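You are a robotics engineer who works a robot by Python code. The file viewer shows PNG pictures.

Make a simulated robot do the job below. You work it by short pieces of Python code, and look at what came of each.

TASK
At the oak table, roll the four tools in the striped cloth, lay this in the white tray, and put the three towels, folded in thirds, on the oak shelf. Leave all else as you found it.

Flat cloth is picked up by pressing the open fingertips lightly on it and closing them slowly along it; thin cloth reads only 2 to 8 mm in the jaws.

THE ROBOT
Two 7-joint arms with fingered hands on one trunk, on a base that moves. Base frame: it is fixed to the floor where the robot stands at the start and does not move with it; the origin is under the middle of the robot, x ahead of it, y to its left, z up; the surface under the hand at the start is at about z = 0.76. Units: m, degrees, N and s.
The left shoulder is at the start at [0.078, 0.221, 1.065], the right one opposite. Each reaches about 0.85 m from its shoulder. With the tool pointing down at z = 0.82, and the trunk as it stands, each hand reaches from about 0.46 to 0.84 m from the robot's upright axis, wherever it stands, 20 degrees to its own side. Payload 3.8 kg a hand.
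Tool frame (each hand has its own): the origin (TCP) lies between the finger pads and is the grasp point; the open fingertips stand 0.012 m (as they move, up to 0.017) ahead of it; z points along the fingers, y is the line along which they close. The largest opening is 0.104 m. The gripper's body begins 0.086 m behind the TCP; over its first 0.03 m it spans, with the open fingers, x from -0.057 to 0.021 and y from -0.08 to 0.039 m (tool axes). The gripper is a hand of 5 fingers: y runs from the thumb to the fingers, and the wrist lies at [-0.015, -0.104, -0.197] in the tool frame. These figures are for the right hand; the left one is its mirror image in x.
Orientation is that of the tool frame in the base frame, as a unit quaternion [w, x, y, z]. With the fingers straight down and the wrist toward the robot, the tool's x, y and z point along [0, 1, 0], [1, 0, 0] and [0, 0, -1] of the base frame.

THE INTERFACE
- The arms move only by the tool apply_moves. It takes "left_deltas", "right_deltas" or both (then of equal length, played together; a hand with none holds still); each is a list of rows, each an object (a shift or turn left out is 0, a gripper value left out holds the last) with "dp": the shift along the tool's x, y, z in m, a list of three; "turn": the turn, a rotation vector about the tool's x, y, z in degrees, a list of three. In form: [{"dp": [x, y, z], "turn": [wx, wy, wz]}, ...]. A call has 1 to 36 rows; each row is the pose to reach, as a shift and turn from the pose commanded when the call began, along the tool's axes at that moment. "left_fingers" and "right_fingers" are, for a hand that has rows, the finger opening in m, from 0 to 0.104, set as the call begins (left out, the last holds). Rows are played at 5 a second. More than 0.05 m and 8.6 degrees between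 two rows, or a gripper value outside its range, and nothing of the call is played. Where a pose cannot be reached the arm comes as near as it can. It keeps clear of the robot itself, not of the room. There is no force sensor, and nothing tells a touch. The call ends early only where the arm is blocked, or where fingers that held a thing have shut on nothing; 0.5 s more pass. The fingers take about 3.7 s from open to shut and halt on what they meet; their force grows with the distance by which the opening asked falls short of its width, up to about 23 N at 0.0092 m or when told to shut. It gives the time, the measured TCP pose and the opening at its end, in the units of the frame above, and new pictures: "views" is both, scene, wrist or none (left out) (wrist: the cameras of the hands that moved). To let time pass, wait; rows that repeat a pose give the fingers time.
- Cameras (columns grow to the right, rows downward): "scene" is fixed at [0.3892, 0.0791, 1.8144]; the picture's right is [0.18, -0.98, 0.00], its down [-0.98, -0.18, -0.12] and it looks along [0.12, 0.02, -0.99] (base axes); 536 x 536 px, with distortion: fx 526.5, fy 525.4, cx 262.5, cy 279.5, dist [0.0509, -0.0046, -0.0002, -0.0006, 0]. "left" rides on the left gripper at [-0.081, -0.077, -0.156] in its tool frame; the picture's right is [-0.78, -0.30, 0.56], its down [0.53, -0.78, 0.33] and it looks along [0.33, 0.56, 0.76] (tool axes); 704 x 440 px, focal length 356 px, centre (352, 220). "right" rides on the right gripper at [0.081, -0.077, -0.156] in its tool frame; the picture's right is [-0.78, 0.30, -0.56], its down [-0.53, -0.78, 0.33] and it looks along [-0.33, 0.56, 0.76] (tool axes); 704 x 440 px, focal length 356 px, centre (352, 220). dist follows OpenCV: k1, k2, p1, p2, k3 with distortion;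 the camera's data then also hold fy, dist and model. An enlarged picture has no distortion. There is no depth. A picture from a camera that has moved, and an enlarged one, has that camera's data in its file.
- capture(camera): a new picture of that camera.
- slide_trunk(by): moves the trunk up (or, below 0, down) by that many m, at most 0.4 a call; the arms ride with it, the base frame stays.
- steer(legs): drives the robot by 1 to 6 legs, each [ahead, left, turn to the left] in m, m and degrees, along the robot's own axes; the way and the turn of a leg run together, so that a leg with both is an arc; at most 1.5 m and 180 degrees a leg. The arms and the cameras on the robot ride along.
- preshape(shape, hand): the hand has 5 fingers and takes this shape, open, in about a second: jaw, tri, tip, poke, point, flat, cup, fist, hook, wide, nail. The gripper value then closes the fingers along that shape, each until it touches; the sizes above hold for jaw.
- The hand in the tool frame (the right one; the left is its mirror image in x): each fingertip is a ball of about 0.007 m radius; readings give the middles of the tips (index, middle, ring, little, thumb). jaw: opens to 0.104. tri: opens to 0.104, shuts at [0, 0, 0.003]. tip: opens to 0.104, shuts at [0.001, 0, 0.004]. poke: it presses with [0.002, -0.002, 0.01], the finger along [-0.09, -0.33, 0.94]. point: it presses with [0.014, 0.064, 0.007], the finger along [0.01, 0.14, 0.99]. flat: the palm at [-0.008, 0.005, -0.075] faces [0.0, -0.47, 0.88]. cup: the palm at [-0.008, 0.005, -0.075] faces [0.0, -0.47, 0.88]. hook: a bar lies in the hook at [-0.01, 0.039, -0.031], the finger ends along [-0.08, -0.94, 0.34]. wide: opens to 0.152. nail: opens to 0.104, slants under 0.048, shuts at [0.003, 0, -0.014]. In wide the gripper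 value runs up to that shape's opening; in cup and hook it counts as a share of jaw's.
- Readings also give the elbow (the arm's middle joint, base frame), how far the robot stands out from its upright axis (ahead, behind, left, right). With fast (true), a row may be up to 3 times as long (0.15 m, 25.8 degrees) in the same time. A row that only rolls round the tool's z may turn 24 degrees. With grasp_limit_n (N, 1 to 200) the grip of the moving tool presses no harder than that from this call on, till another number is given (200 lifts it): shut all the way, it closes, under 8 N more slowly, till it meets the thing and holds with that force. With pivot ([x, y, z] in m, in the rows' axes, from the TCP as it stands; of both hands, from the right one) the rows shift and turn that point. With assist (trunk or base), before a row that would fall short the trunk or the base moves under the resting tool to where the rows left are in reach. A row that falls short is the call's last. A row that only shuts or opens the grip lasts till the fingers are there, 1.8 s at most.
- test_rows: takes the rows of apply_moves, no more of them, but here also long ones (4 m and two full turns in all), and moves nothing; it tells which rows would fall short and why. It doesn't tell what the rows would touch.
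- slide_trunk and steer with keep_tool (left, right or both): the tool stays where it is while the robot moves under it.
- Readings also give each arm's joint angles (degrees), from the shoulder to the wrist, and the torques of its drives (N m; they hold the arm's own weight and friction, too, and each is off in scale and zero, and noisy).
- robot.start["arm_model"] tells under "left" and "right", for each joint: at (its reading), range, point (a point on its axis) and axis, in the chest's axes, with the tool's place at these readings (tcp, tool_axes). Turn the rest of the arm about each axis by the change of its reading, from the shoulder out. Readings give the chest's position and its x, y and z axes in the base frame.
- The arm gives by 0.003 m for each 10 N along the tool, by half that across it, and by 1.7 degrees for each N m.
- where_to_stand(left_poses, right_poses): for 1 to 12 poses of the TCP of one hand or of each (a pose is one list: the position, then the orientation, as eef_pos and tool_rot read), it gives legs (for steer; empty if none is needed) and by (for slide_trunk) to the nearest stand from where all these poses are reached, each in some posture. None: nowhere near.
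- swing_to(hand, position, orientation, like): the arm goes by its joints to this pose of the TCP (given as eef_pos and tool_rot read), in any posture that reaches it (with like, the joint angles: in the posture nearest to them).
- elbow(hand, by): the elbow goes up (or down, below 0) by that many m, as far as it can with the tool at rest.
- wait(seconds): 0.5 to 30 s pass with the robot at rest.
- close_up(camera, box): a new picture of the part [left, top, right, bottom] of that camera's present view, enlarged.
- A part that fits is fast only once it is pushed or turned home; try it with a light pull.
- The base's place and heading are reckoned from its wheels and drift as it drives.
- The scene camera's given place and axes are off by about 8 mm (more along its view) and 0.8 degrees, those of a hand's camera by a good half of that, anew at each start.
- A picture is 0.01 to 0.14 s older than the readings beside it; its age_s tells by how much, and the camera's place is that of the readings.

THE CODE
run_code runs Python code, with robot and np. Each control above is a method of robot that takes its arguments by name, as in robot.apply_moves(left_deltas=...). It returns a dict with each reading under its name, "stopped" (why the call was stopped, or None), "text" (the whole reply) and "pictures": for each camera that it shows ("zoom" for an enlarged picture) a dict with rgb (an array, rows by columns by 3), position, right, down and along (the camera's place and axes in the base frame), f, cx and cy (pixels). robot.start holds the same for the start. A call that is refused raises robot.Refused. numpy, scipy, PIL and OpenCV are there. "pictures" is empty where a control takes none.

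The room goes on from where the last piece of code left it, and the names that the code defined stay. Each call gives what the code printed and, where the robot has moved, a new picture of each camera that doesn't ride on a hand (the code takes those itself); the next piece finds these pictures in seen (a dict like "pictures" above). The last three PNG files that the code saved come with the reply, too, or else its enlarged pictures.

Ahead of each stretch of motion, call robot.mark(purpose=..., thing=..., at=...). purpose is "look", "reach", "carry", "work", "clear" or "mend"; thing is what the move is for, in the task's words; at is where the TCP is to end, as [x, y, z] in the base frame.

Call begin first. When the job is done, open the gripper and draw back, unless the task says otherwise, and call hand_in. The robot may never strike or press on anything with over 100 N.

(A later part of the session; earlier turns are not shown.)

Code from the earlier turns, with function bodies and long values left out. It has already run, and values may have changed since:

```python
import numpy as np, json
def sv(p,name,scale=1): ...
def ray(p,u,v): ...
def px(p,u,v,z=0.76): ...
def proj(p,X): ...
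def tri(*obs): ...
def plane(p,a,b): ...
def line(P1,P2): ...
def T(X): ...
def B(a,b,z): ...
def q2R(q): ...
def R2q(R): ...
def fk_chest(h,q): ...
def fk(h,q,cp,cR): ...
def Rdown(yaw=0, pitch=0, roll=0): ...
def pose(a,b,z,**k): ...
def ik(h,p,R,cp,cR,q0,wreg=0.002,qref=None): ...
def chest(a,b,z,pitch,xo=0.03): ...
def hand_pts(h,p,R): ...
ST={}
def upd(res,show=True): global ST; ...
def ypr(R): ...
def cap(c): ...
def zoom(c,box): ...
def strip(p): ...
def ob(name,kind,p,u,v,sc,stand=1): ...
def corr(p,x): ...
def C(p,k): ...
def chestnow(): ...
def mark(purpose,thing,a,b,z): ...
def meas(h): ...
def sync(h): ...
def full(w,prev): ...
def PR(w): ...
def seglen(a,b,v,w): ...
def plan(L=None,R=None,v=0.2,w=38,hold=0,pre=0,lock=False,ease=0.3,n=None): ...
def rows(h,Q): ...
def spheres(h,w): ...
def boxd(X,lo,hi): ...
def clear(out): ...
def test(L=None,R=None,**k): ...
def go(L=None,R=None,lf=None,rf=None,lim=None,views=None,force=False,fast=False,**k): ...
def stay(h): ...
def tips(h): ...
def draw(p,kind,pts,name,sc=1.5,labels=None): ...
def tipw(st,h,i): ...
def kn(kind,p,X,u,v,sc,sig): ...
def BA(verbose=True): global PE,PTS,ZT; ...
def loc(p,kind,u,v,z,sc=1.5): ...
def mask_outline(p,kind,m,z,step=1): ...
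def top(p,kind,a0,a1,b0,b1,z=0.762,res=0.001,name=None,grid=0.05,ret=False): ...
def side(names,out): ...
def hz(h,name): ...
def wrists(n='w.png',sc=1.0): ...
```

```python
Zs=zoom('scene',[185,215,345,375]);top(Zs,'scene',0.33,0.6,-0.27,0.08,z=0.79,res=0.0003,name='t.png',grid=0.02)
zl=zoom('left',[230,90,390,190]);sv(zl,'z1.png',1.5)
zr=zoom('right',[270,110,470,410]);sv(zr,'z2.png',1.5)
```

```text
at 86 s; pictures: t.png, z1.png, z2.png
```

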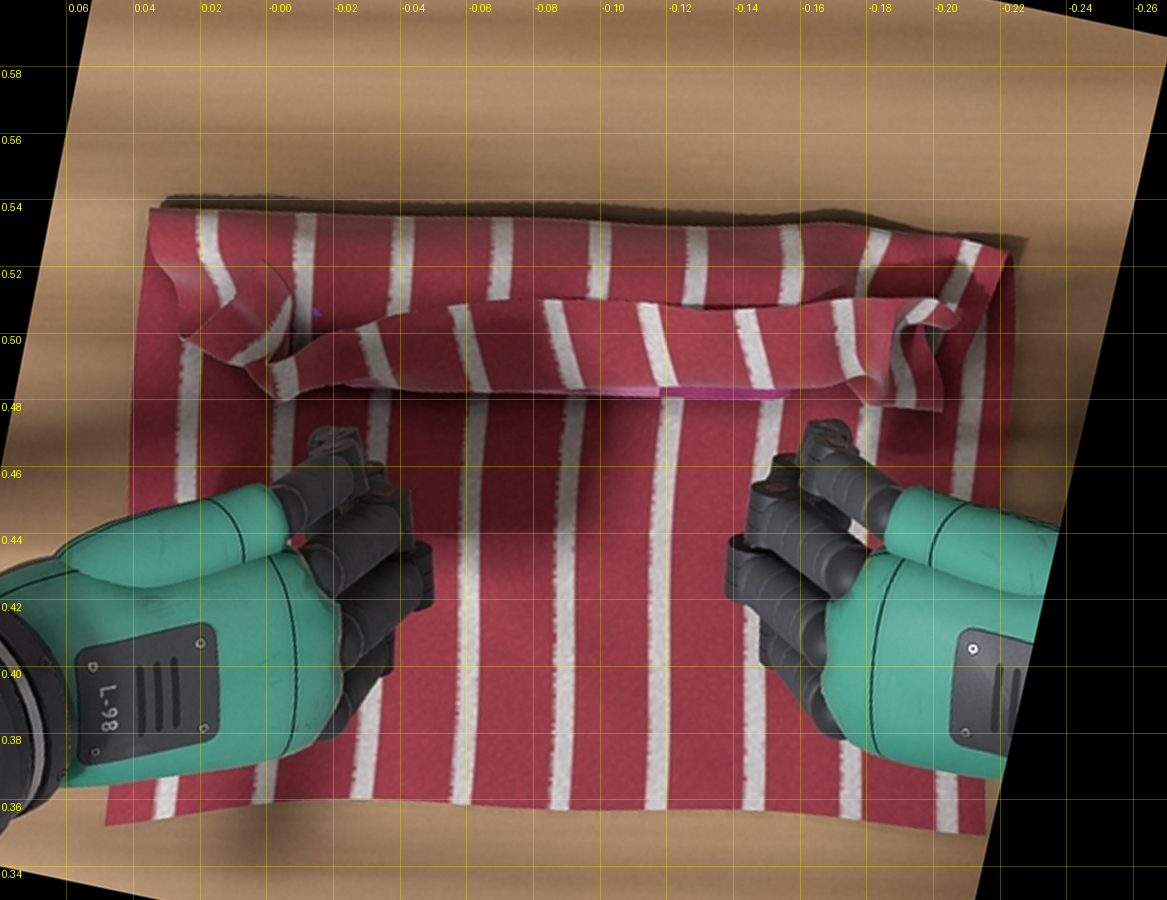

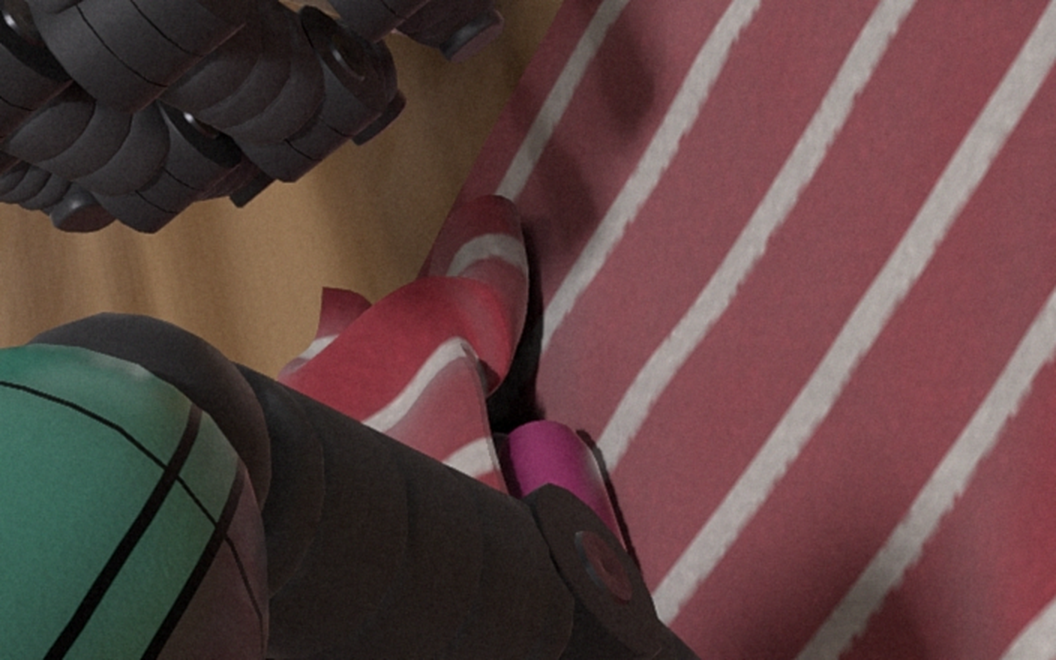

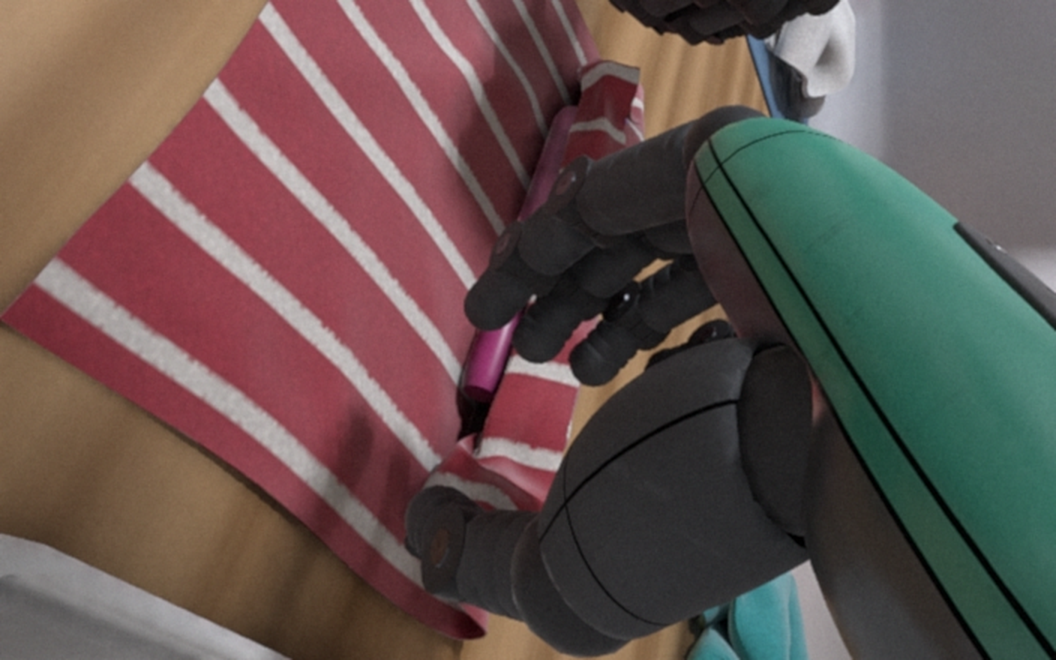

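```python
def tri2(ab,z,p,kind,u,v,sc=1.5,S=None):
    S=C(Zs if S is None else S,'scene');uv=proj(S,B(ab[0],ab[1],z))
    X,e=tri((S,*uv),(C(p,kind),u/sc+(0.5/sc-0.5),v/sc+(0.5/sc-0.5)));return T(X).round(4),e
print(tri2((0.510,-0.173),0.79,zr,'right',562,462))
print(tri2((0.507,-0.143),0.79,zr,'right',578,378))
print(tri2((0.483,-0.149),0.79,zr,'right',508,365))
print(tri2((0.487,-0.176),0.79,zr,'right',480,446))
print(tri2((0.490,-0.005),0.79,zr,'right',638,75))
print(tri2((0.501,-0.031),0.79,zr,'right',624,135))
```

```text
(array([ 0.511 , -0.1747,  0.789 ]), [0.0017, 0.0017])
(array([ 0.508 , -0.1444,  0.7892]), [0.0015, 0.0015])
(array([ 0.4856, -0.1518,  0.7739]), [0.0018, 0.0018])
(array([ 0.49  , -0.1799,  0.7694]), [0.0019, 0.0019])
(array([ 0.4899, -0.0055,  0.7938]), [0.0003, 0.0003])
(array([ 0.5011, -0.0308,  0.7879]), [0.0002, 0.0002])
at 86 s; pictures: none, as the robot has not moved
```

```python
def off(yp,local): return T(Rdown(*yp)@np.array(local))
OL=np.array([0.006,0.003,0.003]);OR=np.array([-0.003,-0.007,-0.002])
yL=(-90,5,42);yR=(88,5,-42)
iL=off(yL,[-0.006,0.0265,0.004]);iR=off(yR,[0.006,0.027,0.004])
print(iL,off(yL,[0,-0.028,0.003]),off(yL,[0.011,0.027,0.004]),iR,off(yR,[0,-0.028,0.003]))
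P=[(0.490,0.818),(0.522,0.812),(0.523,0.7985),(0.500,0.7968),(0.492,0.7935),(0.477,0.7815),(0.468,0.7735),(0.450,0.771)]
WL=[tuple(np.array([a+0.001,-0.048,z])+OL-iL)+yL for a,z in P]
WR=[tuple(np.array([a-0.001,-0.135,z])+OR-iR)+yR for a,z in P]
print(np.array(WL),np.array(WR))
t=test(L=WL,R=WR,v=0.06,lock=True)
```

```text
[-0.0033 -0.0267 -0.0053] [ 0.0036  0.0276 -0.004 ] [ 0.0093 -0.0272  0.0061] [-0.0024  0.0273 -0.0052] [ 0.0027 -0.0277 -0.004 ]
[[  0.5003  -0.0183   0.8263 -90.       5.      42.    ]
 [  0.5323  -0.0183   0.8203 -90.       5.      42.    ]
 [  0.5333  -0.0183   0.8068 -90.       5.      42.    ]
 [  0.5103  -0.0183   0.8051 -90.       5.      42.    ]
 [  0.5023  -0.0183   0.8018 -90.       5.      42.    ]
 [  0.4873  -0.0183   0.7898 -90.       5.      42.    ]
 [  0.4783  -0.0183   0.7818 -90.       5.      42.    ]
 [  0.4603  -0.0183   0.7793 -90.       5.      42.    ]] [[  0.4884  -0.1693   0.8212  88.       5.     -42.    ]
 [  0.5204  -0.1693   0.8152  88.       5.     -42.    ]
 [  0.5214  -0.1693   0.8017  88.       5.     -42.    ]
 [  0.4984  -0.1693   0.8     88.       5.     -42.    ]
 [  0.4904  -0.1693   0.7967  88.       5.     -42.    ]
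 [  0.4754  -0.1693   0.7847  88.       5.     -42.    ]
 [  0.4664  -0.1693   0.7767  88.       5.     -42.    ]
 [  0.4484  -0.1693   0.7742  88.       5.     -42.    ]]
18 rows {'shelf': 0.244, 'wall': 0.261, 'hands': -0.004}
every row is in reach
left fingertips at the last pose, as now bent (base frame): [[0.442, 0.124, 0.774], [0.454, 0.128, 0.785], [0.463, 0.132, 0.799], [0.466, 0.132, 0.818], [0.429, 0.178, 0.775]]
right fingertips at the last pose, as now bent (base frame): [[0.467, 0.029, 0.768], [0.479, 0.034, 0.78], [0.488, 0.036, 0.793], [0.491, 0.038, 0.813], [0.492, -0.02, 0.769]]
at 86 s; pictures: scene
```

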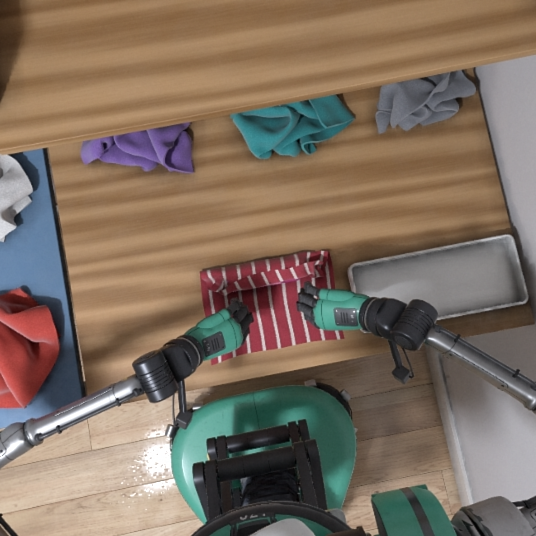

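```python
mark('work','striped cloth (smooth the edge down over the tools)',0.46,-0.018,0.779)
go(L=WL[:3],R=WR[:3],v=0.1,lock=True,force=True)
go(L=WL[3:],R=WR[3:],v=0.04,lock=True,force=True)
sv(cap('left'),'l.png',1.5);sv(cap('right'),'r.png',1.5)
Zs=zoom('scene',[185,215,345,375]);top(Zs,'scene',0.33,0.6,-0.27,0.08,z=0.78,res=0.0003,name='t.png',grid=0.02)
```

```text
l t=88.3 rows 8 [ 0.5344 -0.0176  0.8058] [-90.3   4.7  41.6] err [ 1.   0.6 -1. ] gap 0.0388 elb [0.28 0.39 1.01]
  r t=88.3 rows 8 [ 0.5217 -0.1687  0.8005] [ 87.9   5.  -41.8] err [ 0.3  0.7 -1.2] gap 0.0408 elb [ 0.15 -0.49  1.03]
  l t=91.0 rows 12 [ 0.4603 -0.0171  0.7786] [-90.5   4.6  41.6] err [-0.1  1.2 -0.7] gap 0.0388 elb [0.24 0.41 0.98]
  r t=91.0 rows 12 [ 0.4488 -0.1695  0.7727] [ 87.9   5.  -41.8] err [ 0.4 -0.1 -1.5] gap 0.0408 elb [ 0.12 -0.5   1.05]
at 91 s; pictures: scene, l.png, r.png, t.png
```

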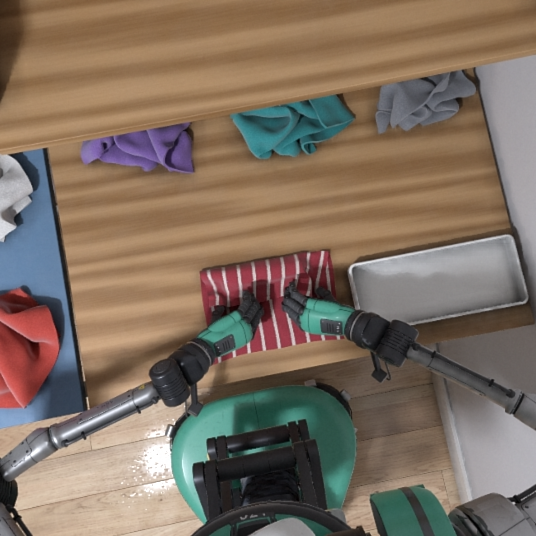

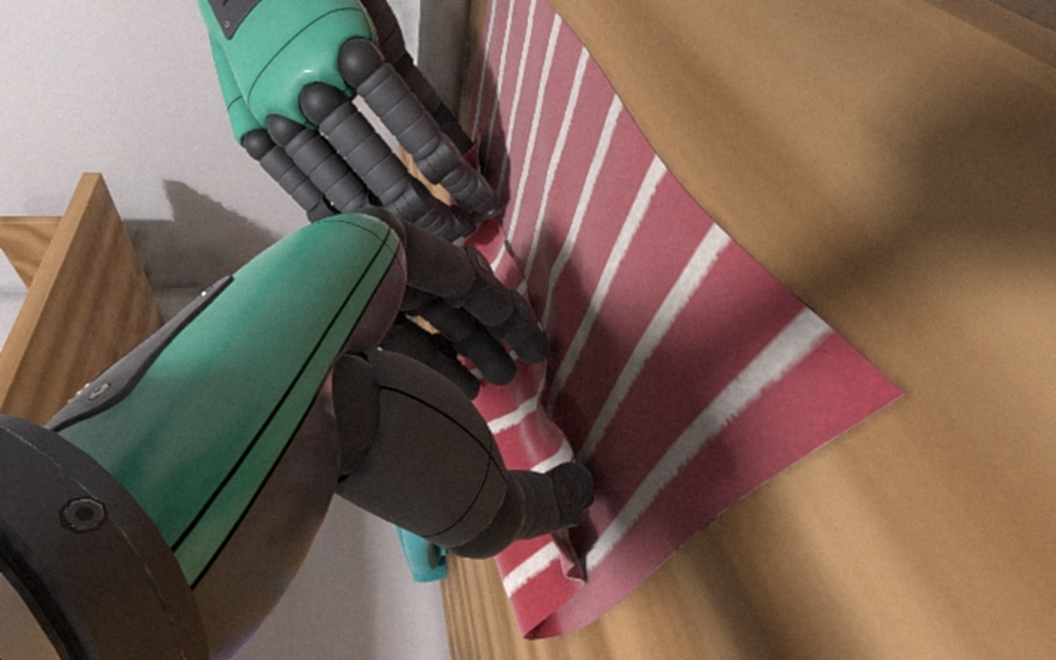

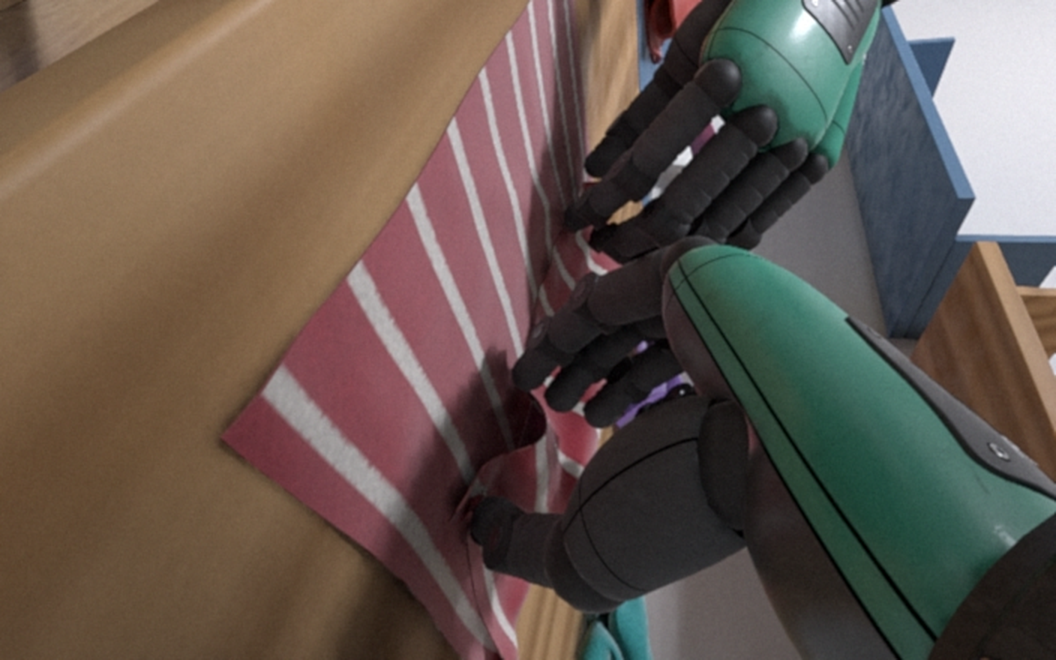

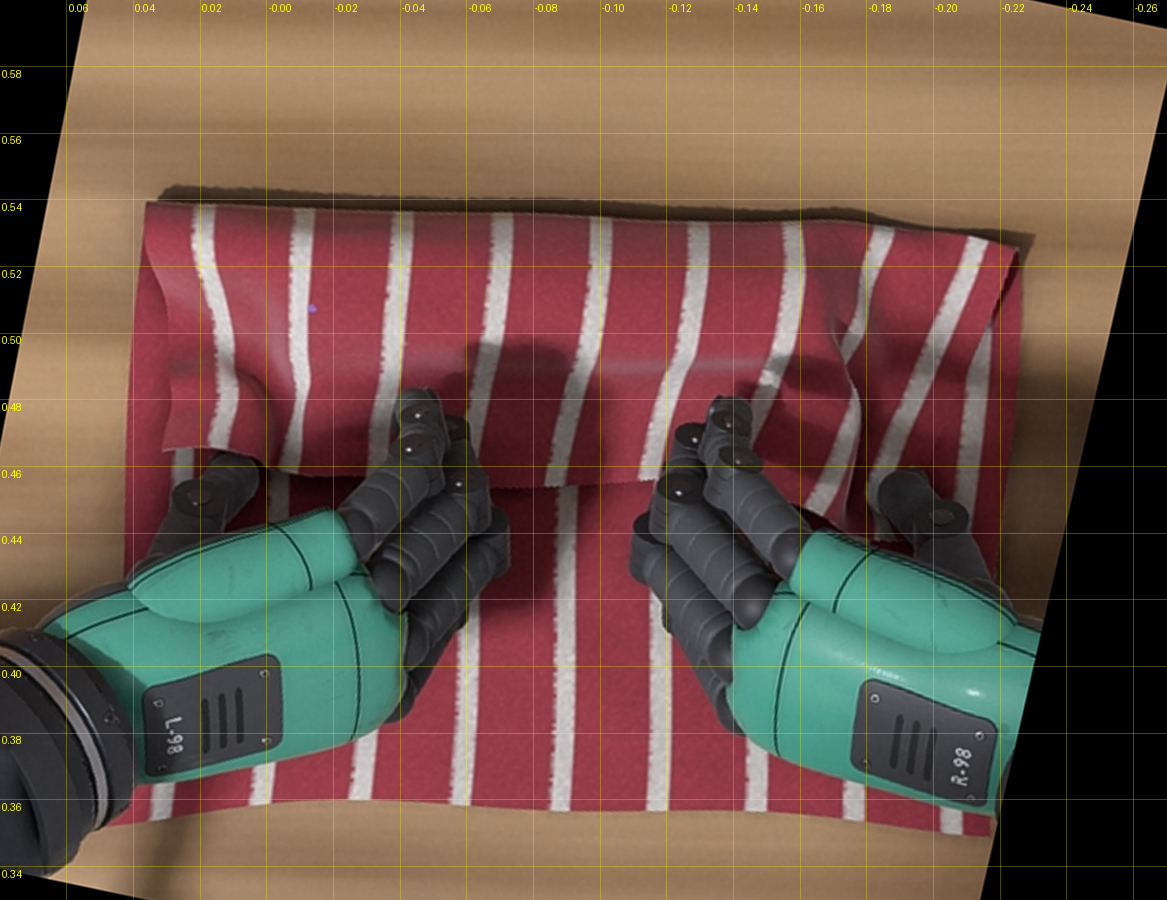

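```python
L1_=[(0.461,-0.0183,0.7775),(0.476,-0.0183,0.7775)];R1_=[(0.450,-0.1693,0.7728),(0.466,-0.1693,0.7728)]
t=test(L=[(0.44,-0.005,0.80,-90,2,25),(0.377,0.016,0.7735,-90,-0.4,0)],R=[(0.43,-0.18,0.80,88,2,-25),(0.364,-0.189,0.768,89,-0.4,0)])
if 'every row' in t['text']:
    mark('work','striped cloth (tuck the edge in)',0.476,-0.018,0.7775)
    go(L=L1_,R=R1_,v=0.03,lock=True,force=True)
    mark('reach','striped cloth (near corners)',0.377,0.016,0.7735)
    go(L=[(0.468,-0.017,0.79,-90,4,40),(0.42,0.005,0.805,-90,1,18),(0.377,0.016,0.795,-90,-0.4,0)],R=[(0.458,-0.171,0.786,88,4,-40),(0.41,-0.183,0.802,89,1,-18),(0.364,-0.189,0.792,89,-0.4,0)],lf=0.046,rf=0.046,v=0.1,lock=True,force=True)
    L15=cap('left');R15=cap('right')
    top(L15,'left',0.3,0.55,-0.12,0.1,z=0.7645,res=0.0004,name='t1.png',grid=0.02);top(R15,'right',0.3,0.55,-0.3,-0.08,z=0.7595,res=0.0004,name='t2.png',grid=0.02);side(['t1.png','t2.png'],'t.png')
    Zs=zoom('scene',[185,215,345,375]);top(Zs,'scene',0.33,0.6,-0.27,0.08,z=0.77,res=0.0003,name='s.png',grid=0.02)
    sv(R15,'r.png',1.5)
```

```text
8 rows {'shelf': 0.276, 'wall': 0.268, 'hands': -0.002}
every row is in reach
left fingertips at the last pose, as now bent (base frame): [[0.35, 0.125, 0.769], [0.365, 0.131, 0.769], [0.381, 0.137, 0.773], [0.395, 0.14, 0.785], [0.335, 0.178, 0.771]]
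right fingertips at the last pose, as now bent (base frame): [[0.393, -0.021, 0.763], [0.409, -0.015, 0.763], [0.424, -0.009, 0.767], [0.438, -0.002, 0.779], [0.418, -0.07, 0.764]]
  l t=92.4 rows 5 [ 0.4767 -0.0171  0.7765] [-90.5   4.6  41.5] err [ 0.7  1.2 -1. ] gap 0.0388 elb [0.25 0.41 0.98]
  r t=92.4 rows 5 [ 0.4663 -0.1692  0.7716] [ 87.9   5.  -41.8] err [ 0.3  0.1 -1.2] gap 0.0408 elb [ 0.12 -0.5   1.04]
  l t=94.5 rows 8 [0.3766 0.0169 0.7951] [-90.1  -0.5  -0.4] err [-0.4  0.9  0.1] gap 0.0448 elb [0.26 0.42 1.03]
  r t=94.5 rows 8 [ 0.3637 -0.1889  0.7907] [89.1 -0.3  0.1] err [-0.3  0.1 -1.3] gap 0.0464 elb [ 0.13 -0.5   1.05]
at 94 s; pictures: scene, t.png, s.png, r.png
```

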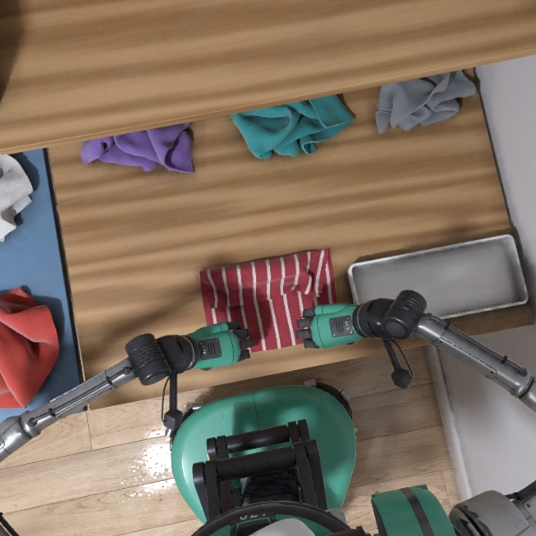

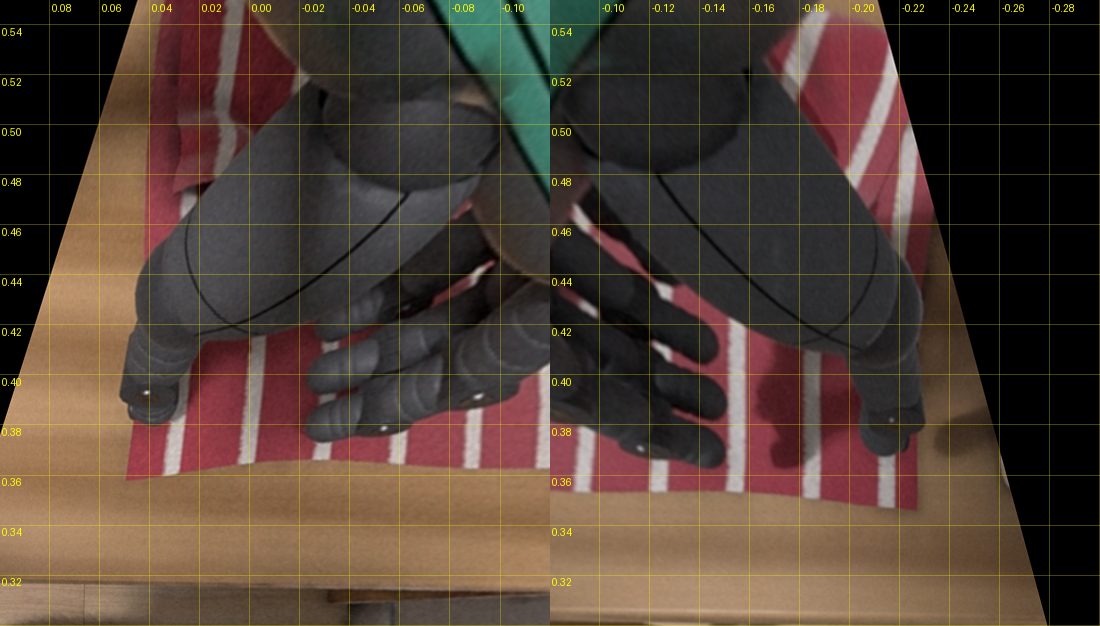

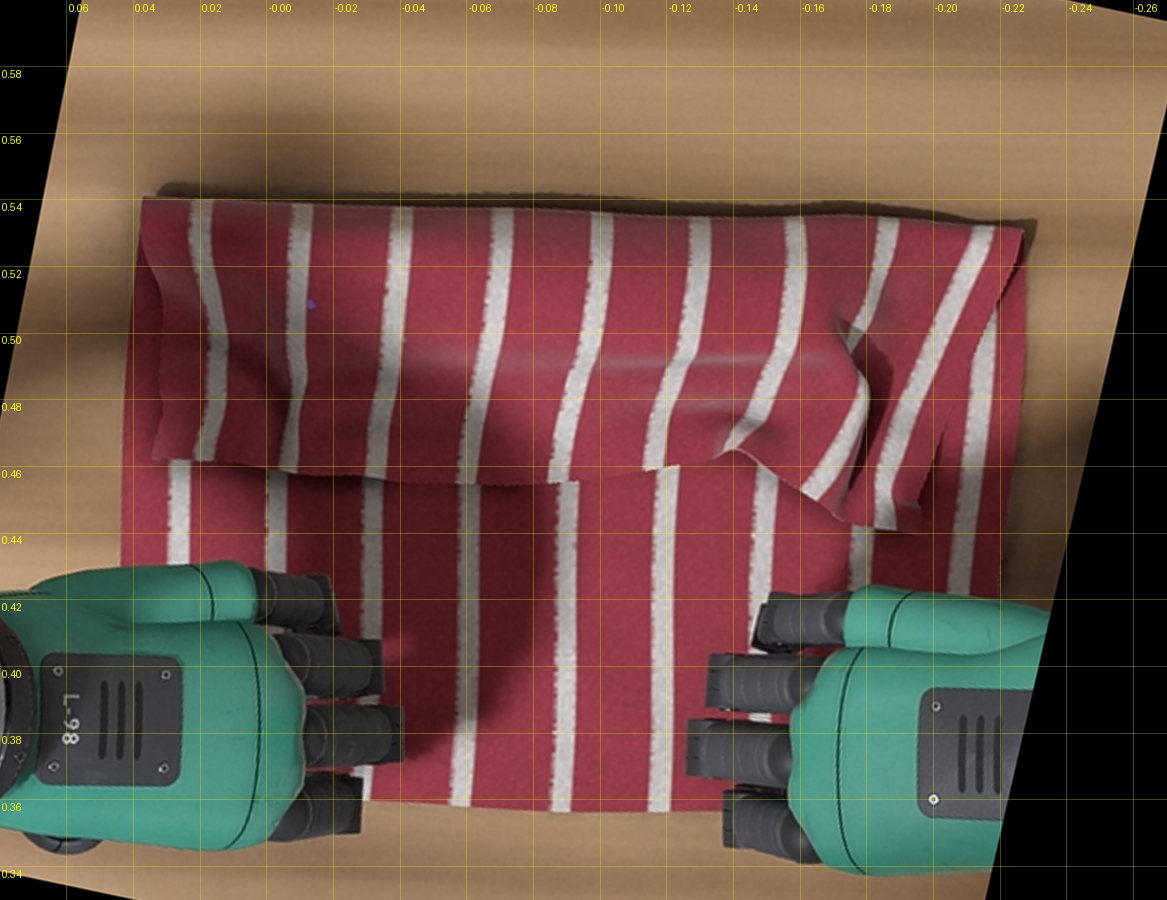

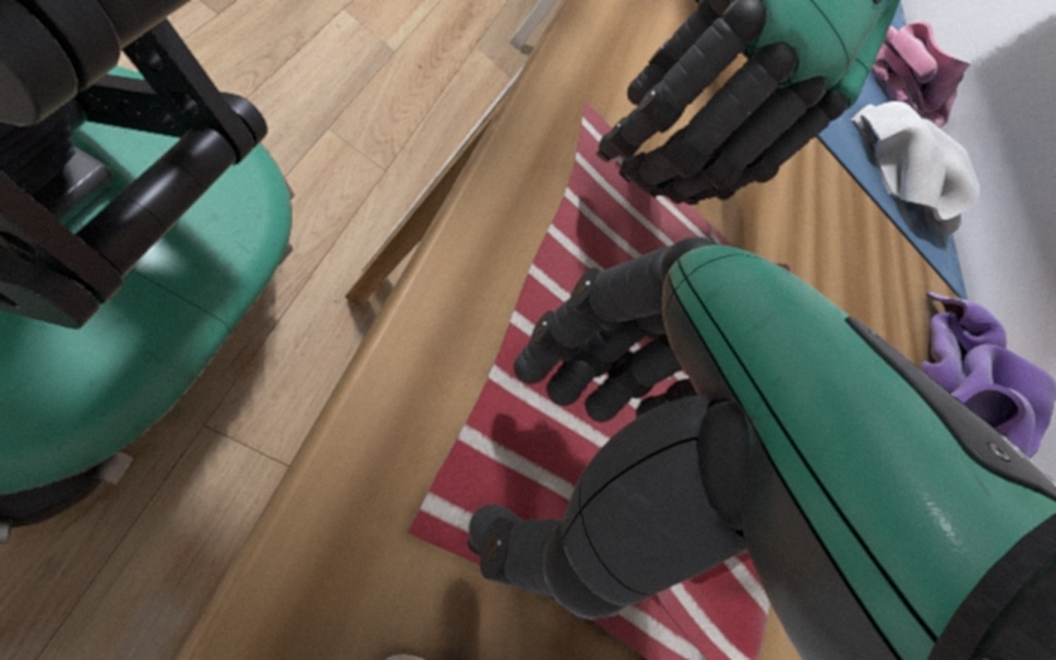

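```python
tq0={h:np.array(ST[h+'_joint torques']) for h in ('left','right')}
go(L=[(0.379,0.0125,0.7715,-90,-0.3,0)],R=[(0.366,-0.190,0.7672,89,-0.3,0)],v=0.05)
for h in tq0:print(h,np.array(ST[h+'_joint torques'])-tq0[h],tips(h)[[0,1,4]])
```

```text
l t=95.7 rows 4 [0.3788 0.0134 0.7735] [-90.1  -0.3  -0.2] err [-0.2  0.9  2. ] gap 0.0448 elb [0.26 0.41 1.02]
  r t=95.7 rows 4 [ 0.3663 -0.1887  0.7709] [89.1  0.1 -0.1] err [0.3 1.3 3.7] gap 0.0456 elb [ 0.13 -0.5   1.05]
left [-2.66  0.91 -2.12 -0.01 -0.32 -0.31 -0.01] [[ 0.3734 -0.016   0.7693]
 [ 0.3905 -0.0167  0.7705]
 [ 0.379   0.0449  0.7708]]
right [-3.05  1.31 -3.01 -1.16 -0.97 -0.43 -0.12] [[ 0.3609 -0.1593  0.7667]
 [ 0.3781 -0.1591  0.7675]
 [ 0.3653 -0.219   0.768 ]]
at 96 s; pictures: scene
```

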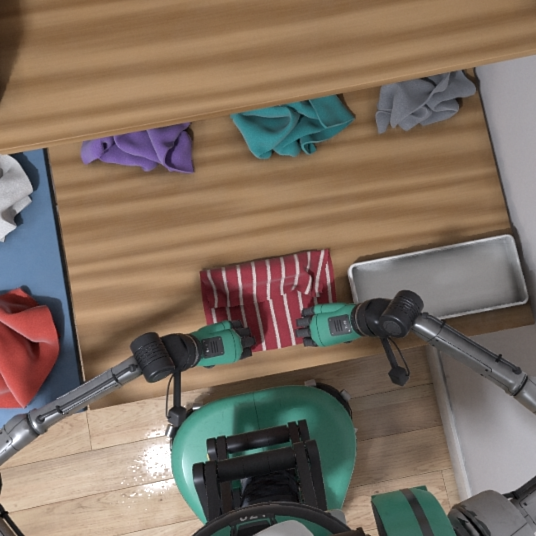

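```python
def gos(*a,**k):
    try: return go(*a,**k)
    except RuntimeError as e:
        s_=str(e);print('!!',s_[-200:]);return None
gos(L=[(0.379,-0.001,0.7712,-90,-0.3,0)],R=[(0.366,-0.177,0.7688,89,-0.3,0)],lf=0.0,rf=0.0,lim=15,n=9,ease=0,hold=2,force=True)
for h in ('left','right'):print(h,ST[h+'_fingertips'])
wrists()
sv(zoom('scene',[185,215,345,375]),'s.png',1.5)
```

```text
l t=98.4 rows 11 [ 0.3792 -0.001   0.7739] [-90.2  -0.2   0. ] err [0.2 0.  2.7] gap 0.0 elb [0.27 0.4  1.02]
  r t=98.4 rows 11 [ 0.3669 -0.1761  0.7705] [89.1 -0.3 -0.3] err [0.9 0.9 1.7] gap 0.0012 elb [ 0.14 -0.49  1.04]
left [[-0.0067, 0.0127, 0.003], [0.0108, 0.0055, 0.0044], [0.0282, 0.0026, 0.0011], [0.0421, 0.0051, -0.012], [-0.0012, -0.0015, 0.0041]]
right [[0.0056, 0.0164, 0.0024], [-0.0109, 0.0039, 0.0037], [-0.0274, 0.0059, -0.0007], [-0.0429, 0.0081, -0.0122], [0.0026, -0.0005, 0.0024]]
at 99 s; pictures: scene, w.png, s.png
```

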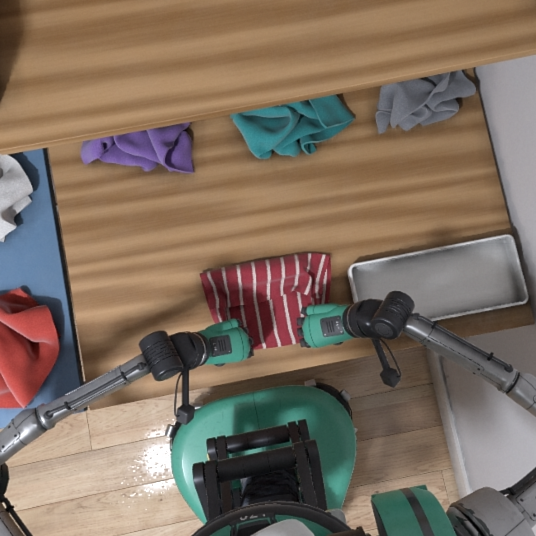

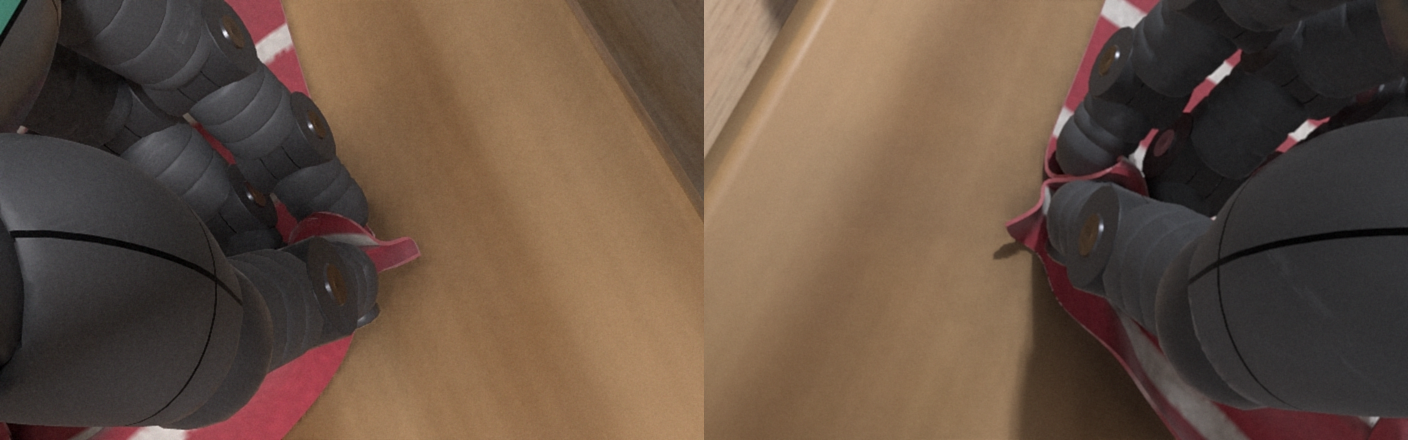

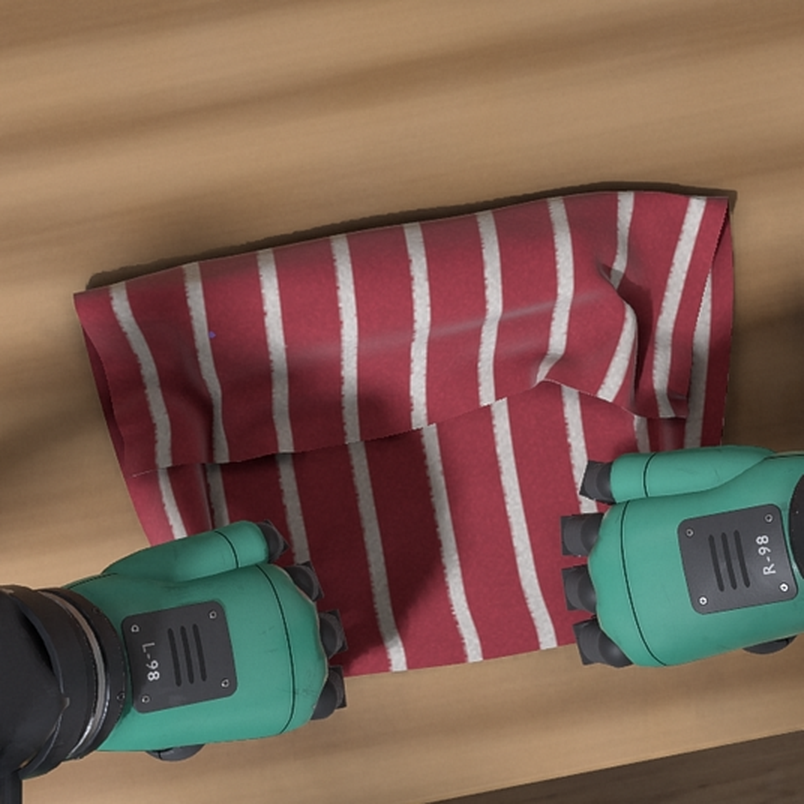

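```python
PA=[(0.385,0.792,0),(0.402,0.818,0),(0.432,0.849,-4),(0.470,0.861,-8),(0.511,0.850,-13),(0.542,0.823,-18),(0.553,0.797,-20)]
WL=[(a,-0.005,z,-90,0,tl) for a,z,tl in PA];WR=[(a-0.012,-0.174,z-0.004,89,0,-tl) for a,z,tl in PA]
t=test(L=WL,R=WR,v=0.07,lock=True)
if 'every row' in t['text']:
    mark('work','striped cloth (roll the near edge over the bundle)',0.553,-0.005,0.797)
    gos(L=WL[:4],R=WR[:4],v=0.08,lock=True,force=True)
    sv(cap('left'),'l.png',1.5);sv(cap('right'),'r.png',1.5);sv(zoom('scene',[185,215,345,375]),'s.png',1.5)
```

```text
20 rows {'shelf': 0.062, 'wall': 0.241, 'hands': 0.011}
every row is in reach
left fingertips at the last pose, as now bent (base frame): [[0.515, 0.183, 0.795], [0.527, 0.195, 0.789], [0.543, 0.203, 0.786], [0.56, 0.207, 0.793], [0.514, 0.197, 0.794]]
right fingertips at the last pose, as now bent (base frame): [[0.556, 0.045, 0.791], [0.575, 0.04, 0.785], [0.59, 0.049, 0.783], [0.606, 0.057, 0.789], [0.564, 0.033, 0.792]]
  l t=101.3 rows 11 [ 0.4704 -0.0037  0.8607] [-90.2  -0.3  -8.3] err [ 0.4  1.3 -0.3] gap 0.0 elb [0.31 0.36 1.04]
  r t=101.3 rows 11 [ 0.4585 -0.1741  0.856 ] [89.1  0.2  7.8] err [ 0.5 -0.1 -1. ] gap 0.0016 elb [ 0.22 -0.45  1.03]
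at 101 s; pictures: scene, l.png, r.png, s.png
```

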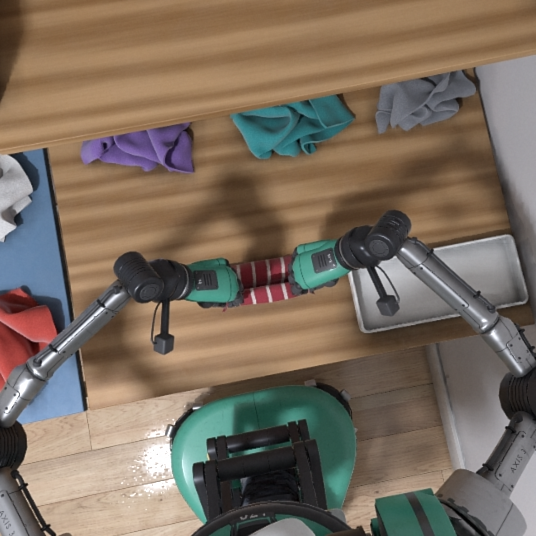

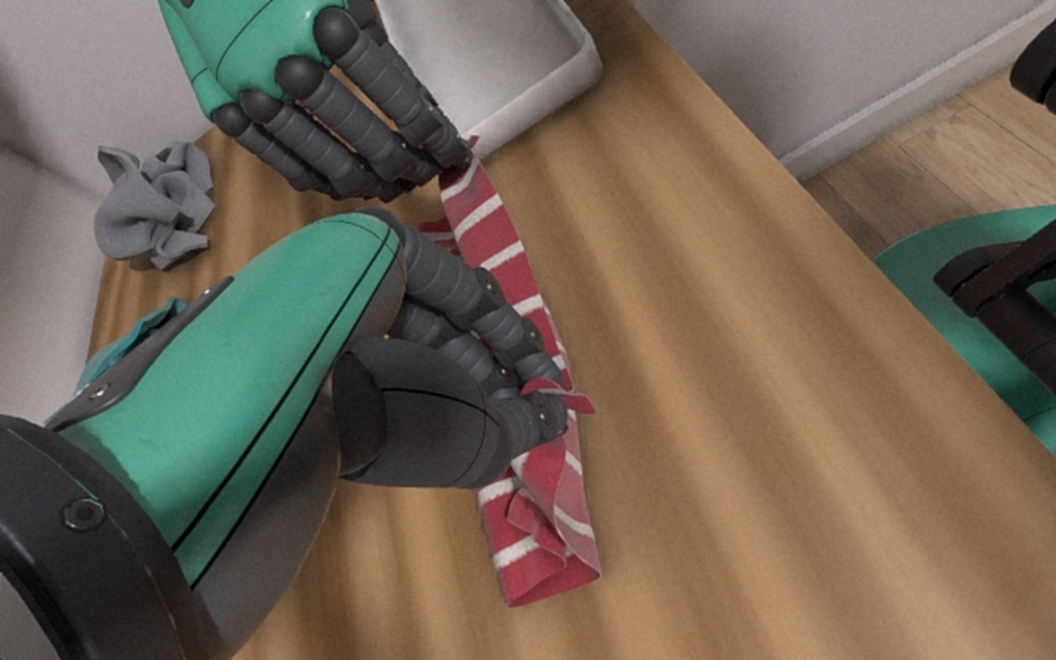

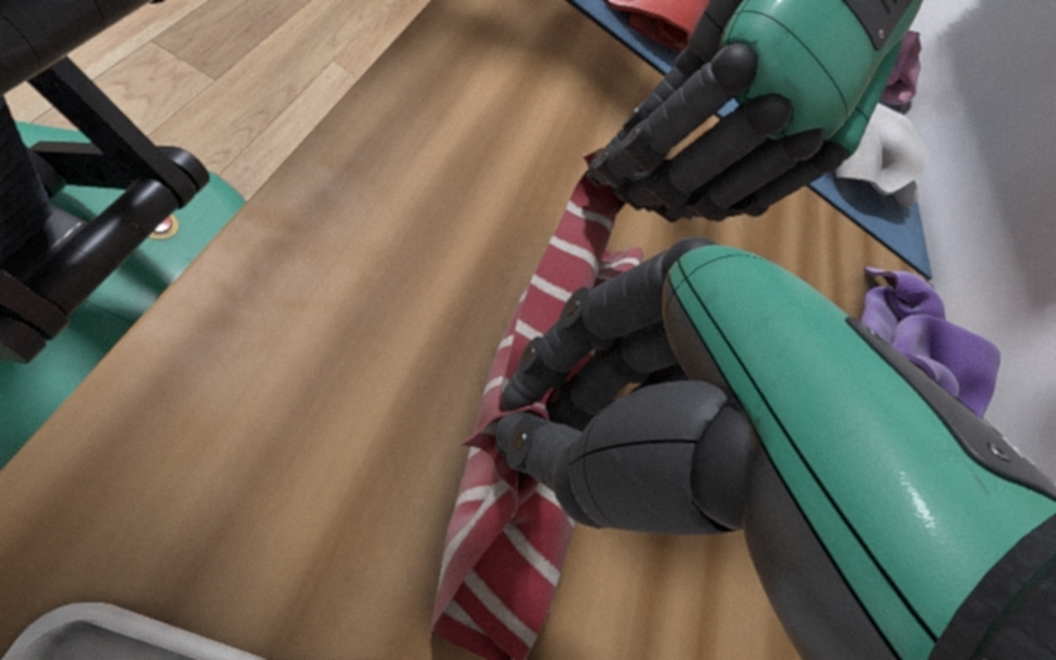

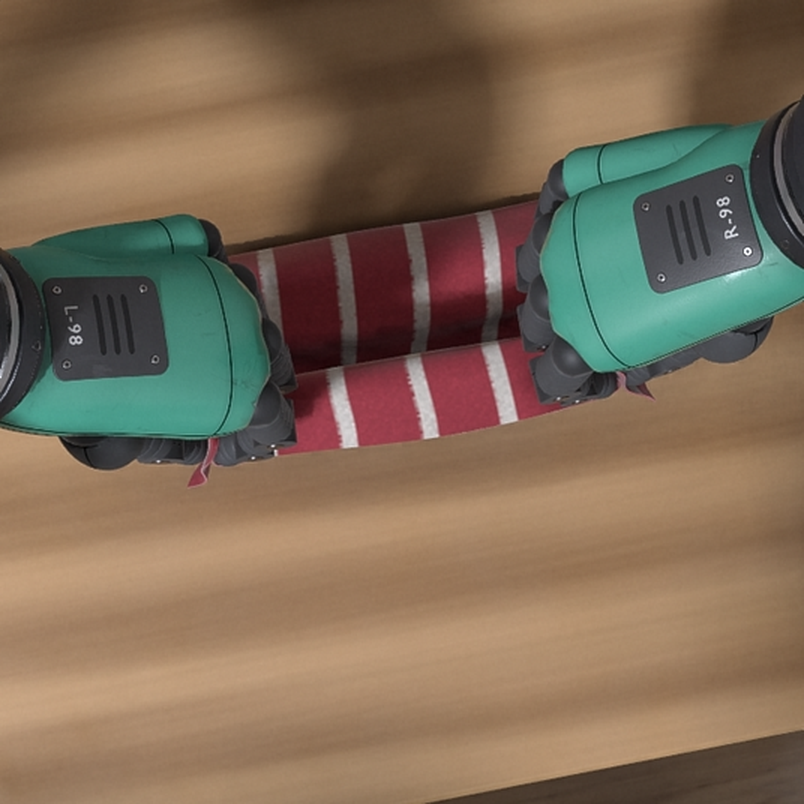

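```python
WL2=[(a,-0.002,z,-90,0,tl) for a,z,tl in PA[4:]];WR2=[(a-0.012,-0.177,z-0.004,89,0,-tl) for a,z,tl in PA[4:]]
gos(L=WL2,R=WR2,v=0.07,lock=True,force=True)
sv(cap('left'),'l.png',1.5);sv(cap('right'),'r.png',1.5);sv(zoom('scene',[185,195,345,355]),'s.png',1.5)
```

```text
l t=103.8 rows 10 [ 0.5532 -0.0013  0.7962] [-90.1  -0.2 -20. ] err [ 0.2  0.7 -0.8] gap 0.0 elb [0.34 0.25 1.03]
  r t=103.8 rows 10 [ 0.5415 -0.1771  0.7916] [89.2  0.4 19.6] err [ 0.5 -0.1 -1.4] gap 0.0016 elb [ 0.3  -0.35  1.01]
at 104 s; pictures: scene, l.png, r.png, s.png
```

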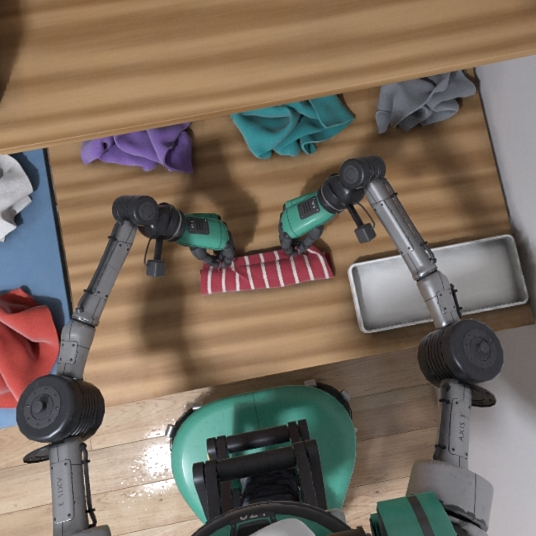

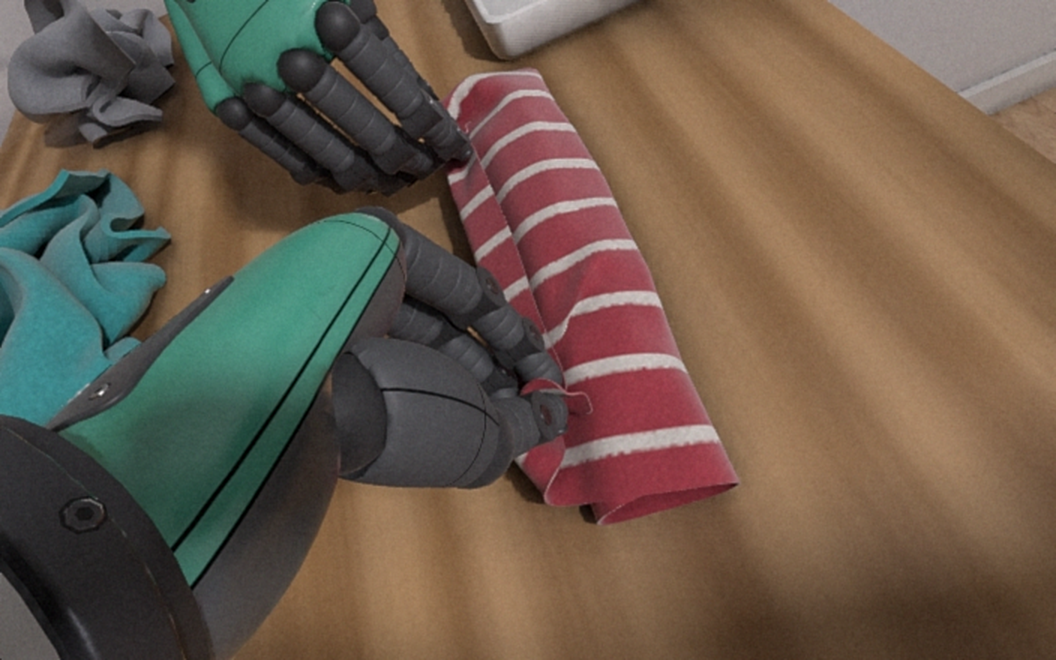

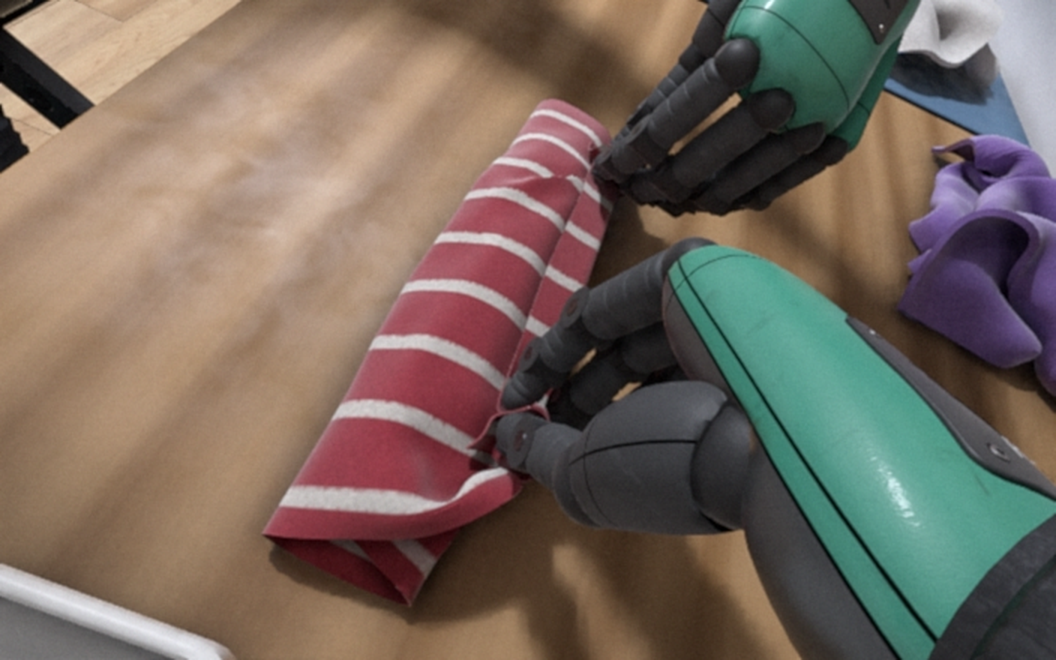

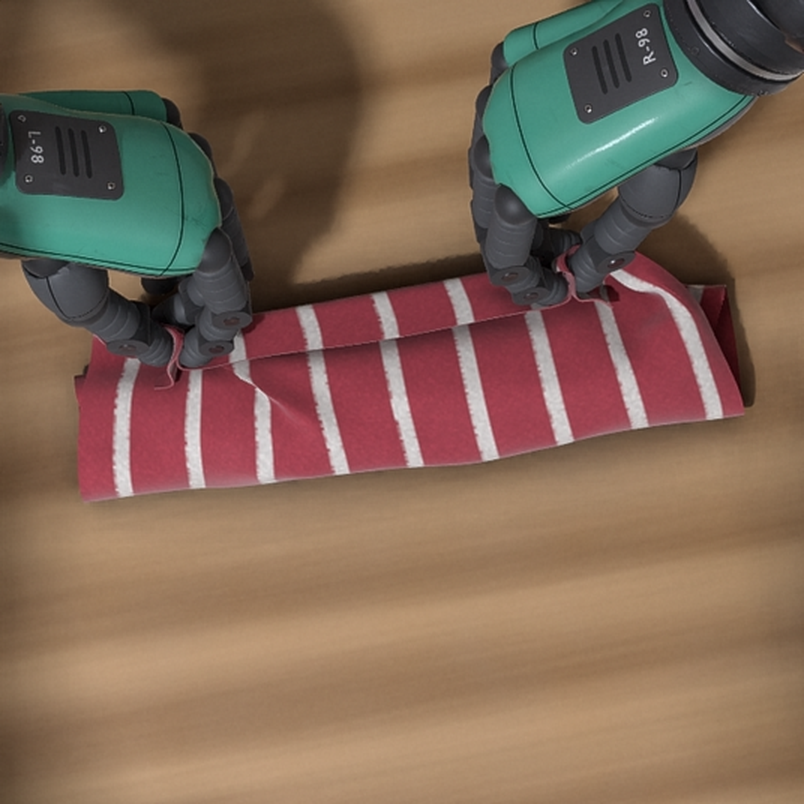

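```python
Zs=zoom('scene',[185,195,345,355]);top(Zs,'scene',0.42,0.62,-0.27,0.08,z=0.785,res=0.0003,name='s.png',grid=0.02)
Lq=cap('left');Rq=cap('right')
def tri3(uv,p,kind,u,v,sc=1.5,S=None,ssc=1.5):
    S=C(Zs if S is None else S,'scene')
    X,e=tri((S,uv[0]/ssc,uv[1]/ssc),(C(p,kind),u/sc+(0.5/sc-0.5),v/sc+(0.5/sc-0.5)));return T(X).round(4),e
def tw(o1,o2,sc=1.5):
    X,e=tri(*[(C(p,k),u/sc+(0.5/sc-0.5),v/sc+(0.5/sc-0.5)) for p,k,u,v in (o1,o2)]);return T(X).round(4),e
print('edge s5',tri3((390,340),Lq,'left',507,231),tri3((390,340),Rq,'right',548,271))
print('crease s5',tri3((378,292),Lq,'left',476,254),tri3((378,292),Rq,'right',585,290))
print(tips('left'),tips('right'))
```

```text
edge s5 (array([ 0.5326, -0.0912,  0.7902]), [0.0042, 0.0042]) (array([ 0.5296, -0.0909,  0.7818]), [0.0001, 0.0001])
crease s5 (array([ 0.5514, -0.0902,  0.7867]), [0.0027, 0.0027]) (array([ 0.5496, -0.0902,  0.7788]), [0.0003, 0.0003])
[[ 0.5472 -0.0137  0.795 ]
 [ 0.5614 -0.0068  0.7872]
 [ 0.5793 -0.004   0.7855]
 [ 0.5968 -0.0065  0.7931]
 [ 0.5505 -0.0002  0.7948]] [[ 0.5349 -0.1602  0.7916]
 [ 0.5506 -0.1733  0.7845]
 [ 0.5674 -0.1708  0.782 ]
 [ 0.5873 -0.1686  0.7885]
 [ 0.538  -0.1749  0.7925]]
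at 104 s; pictures: s.png
```

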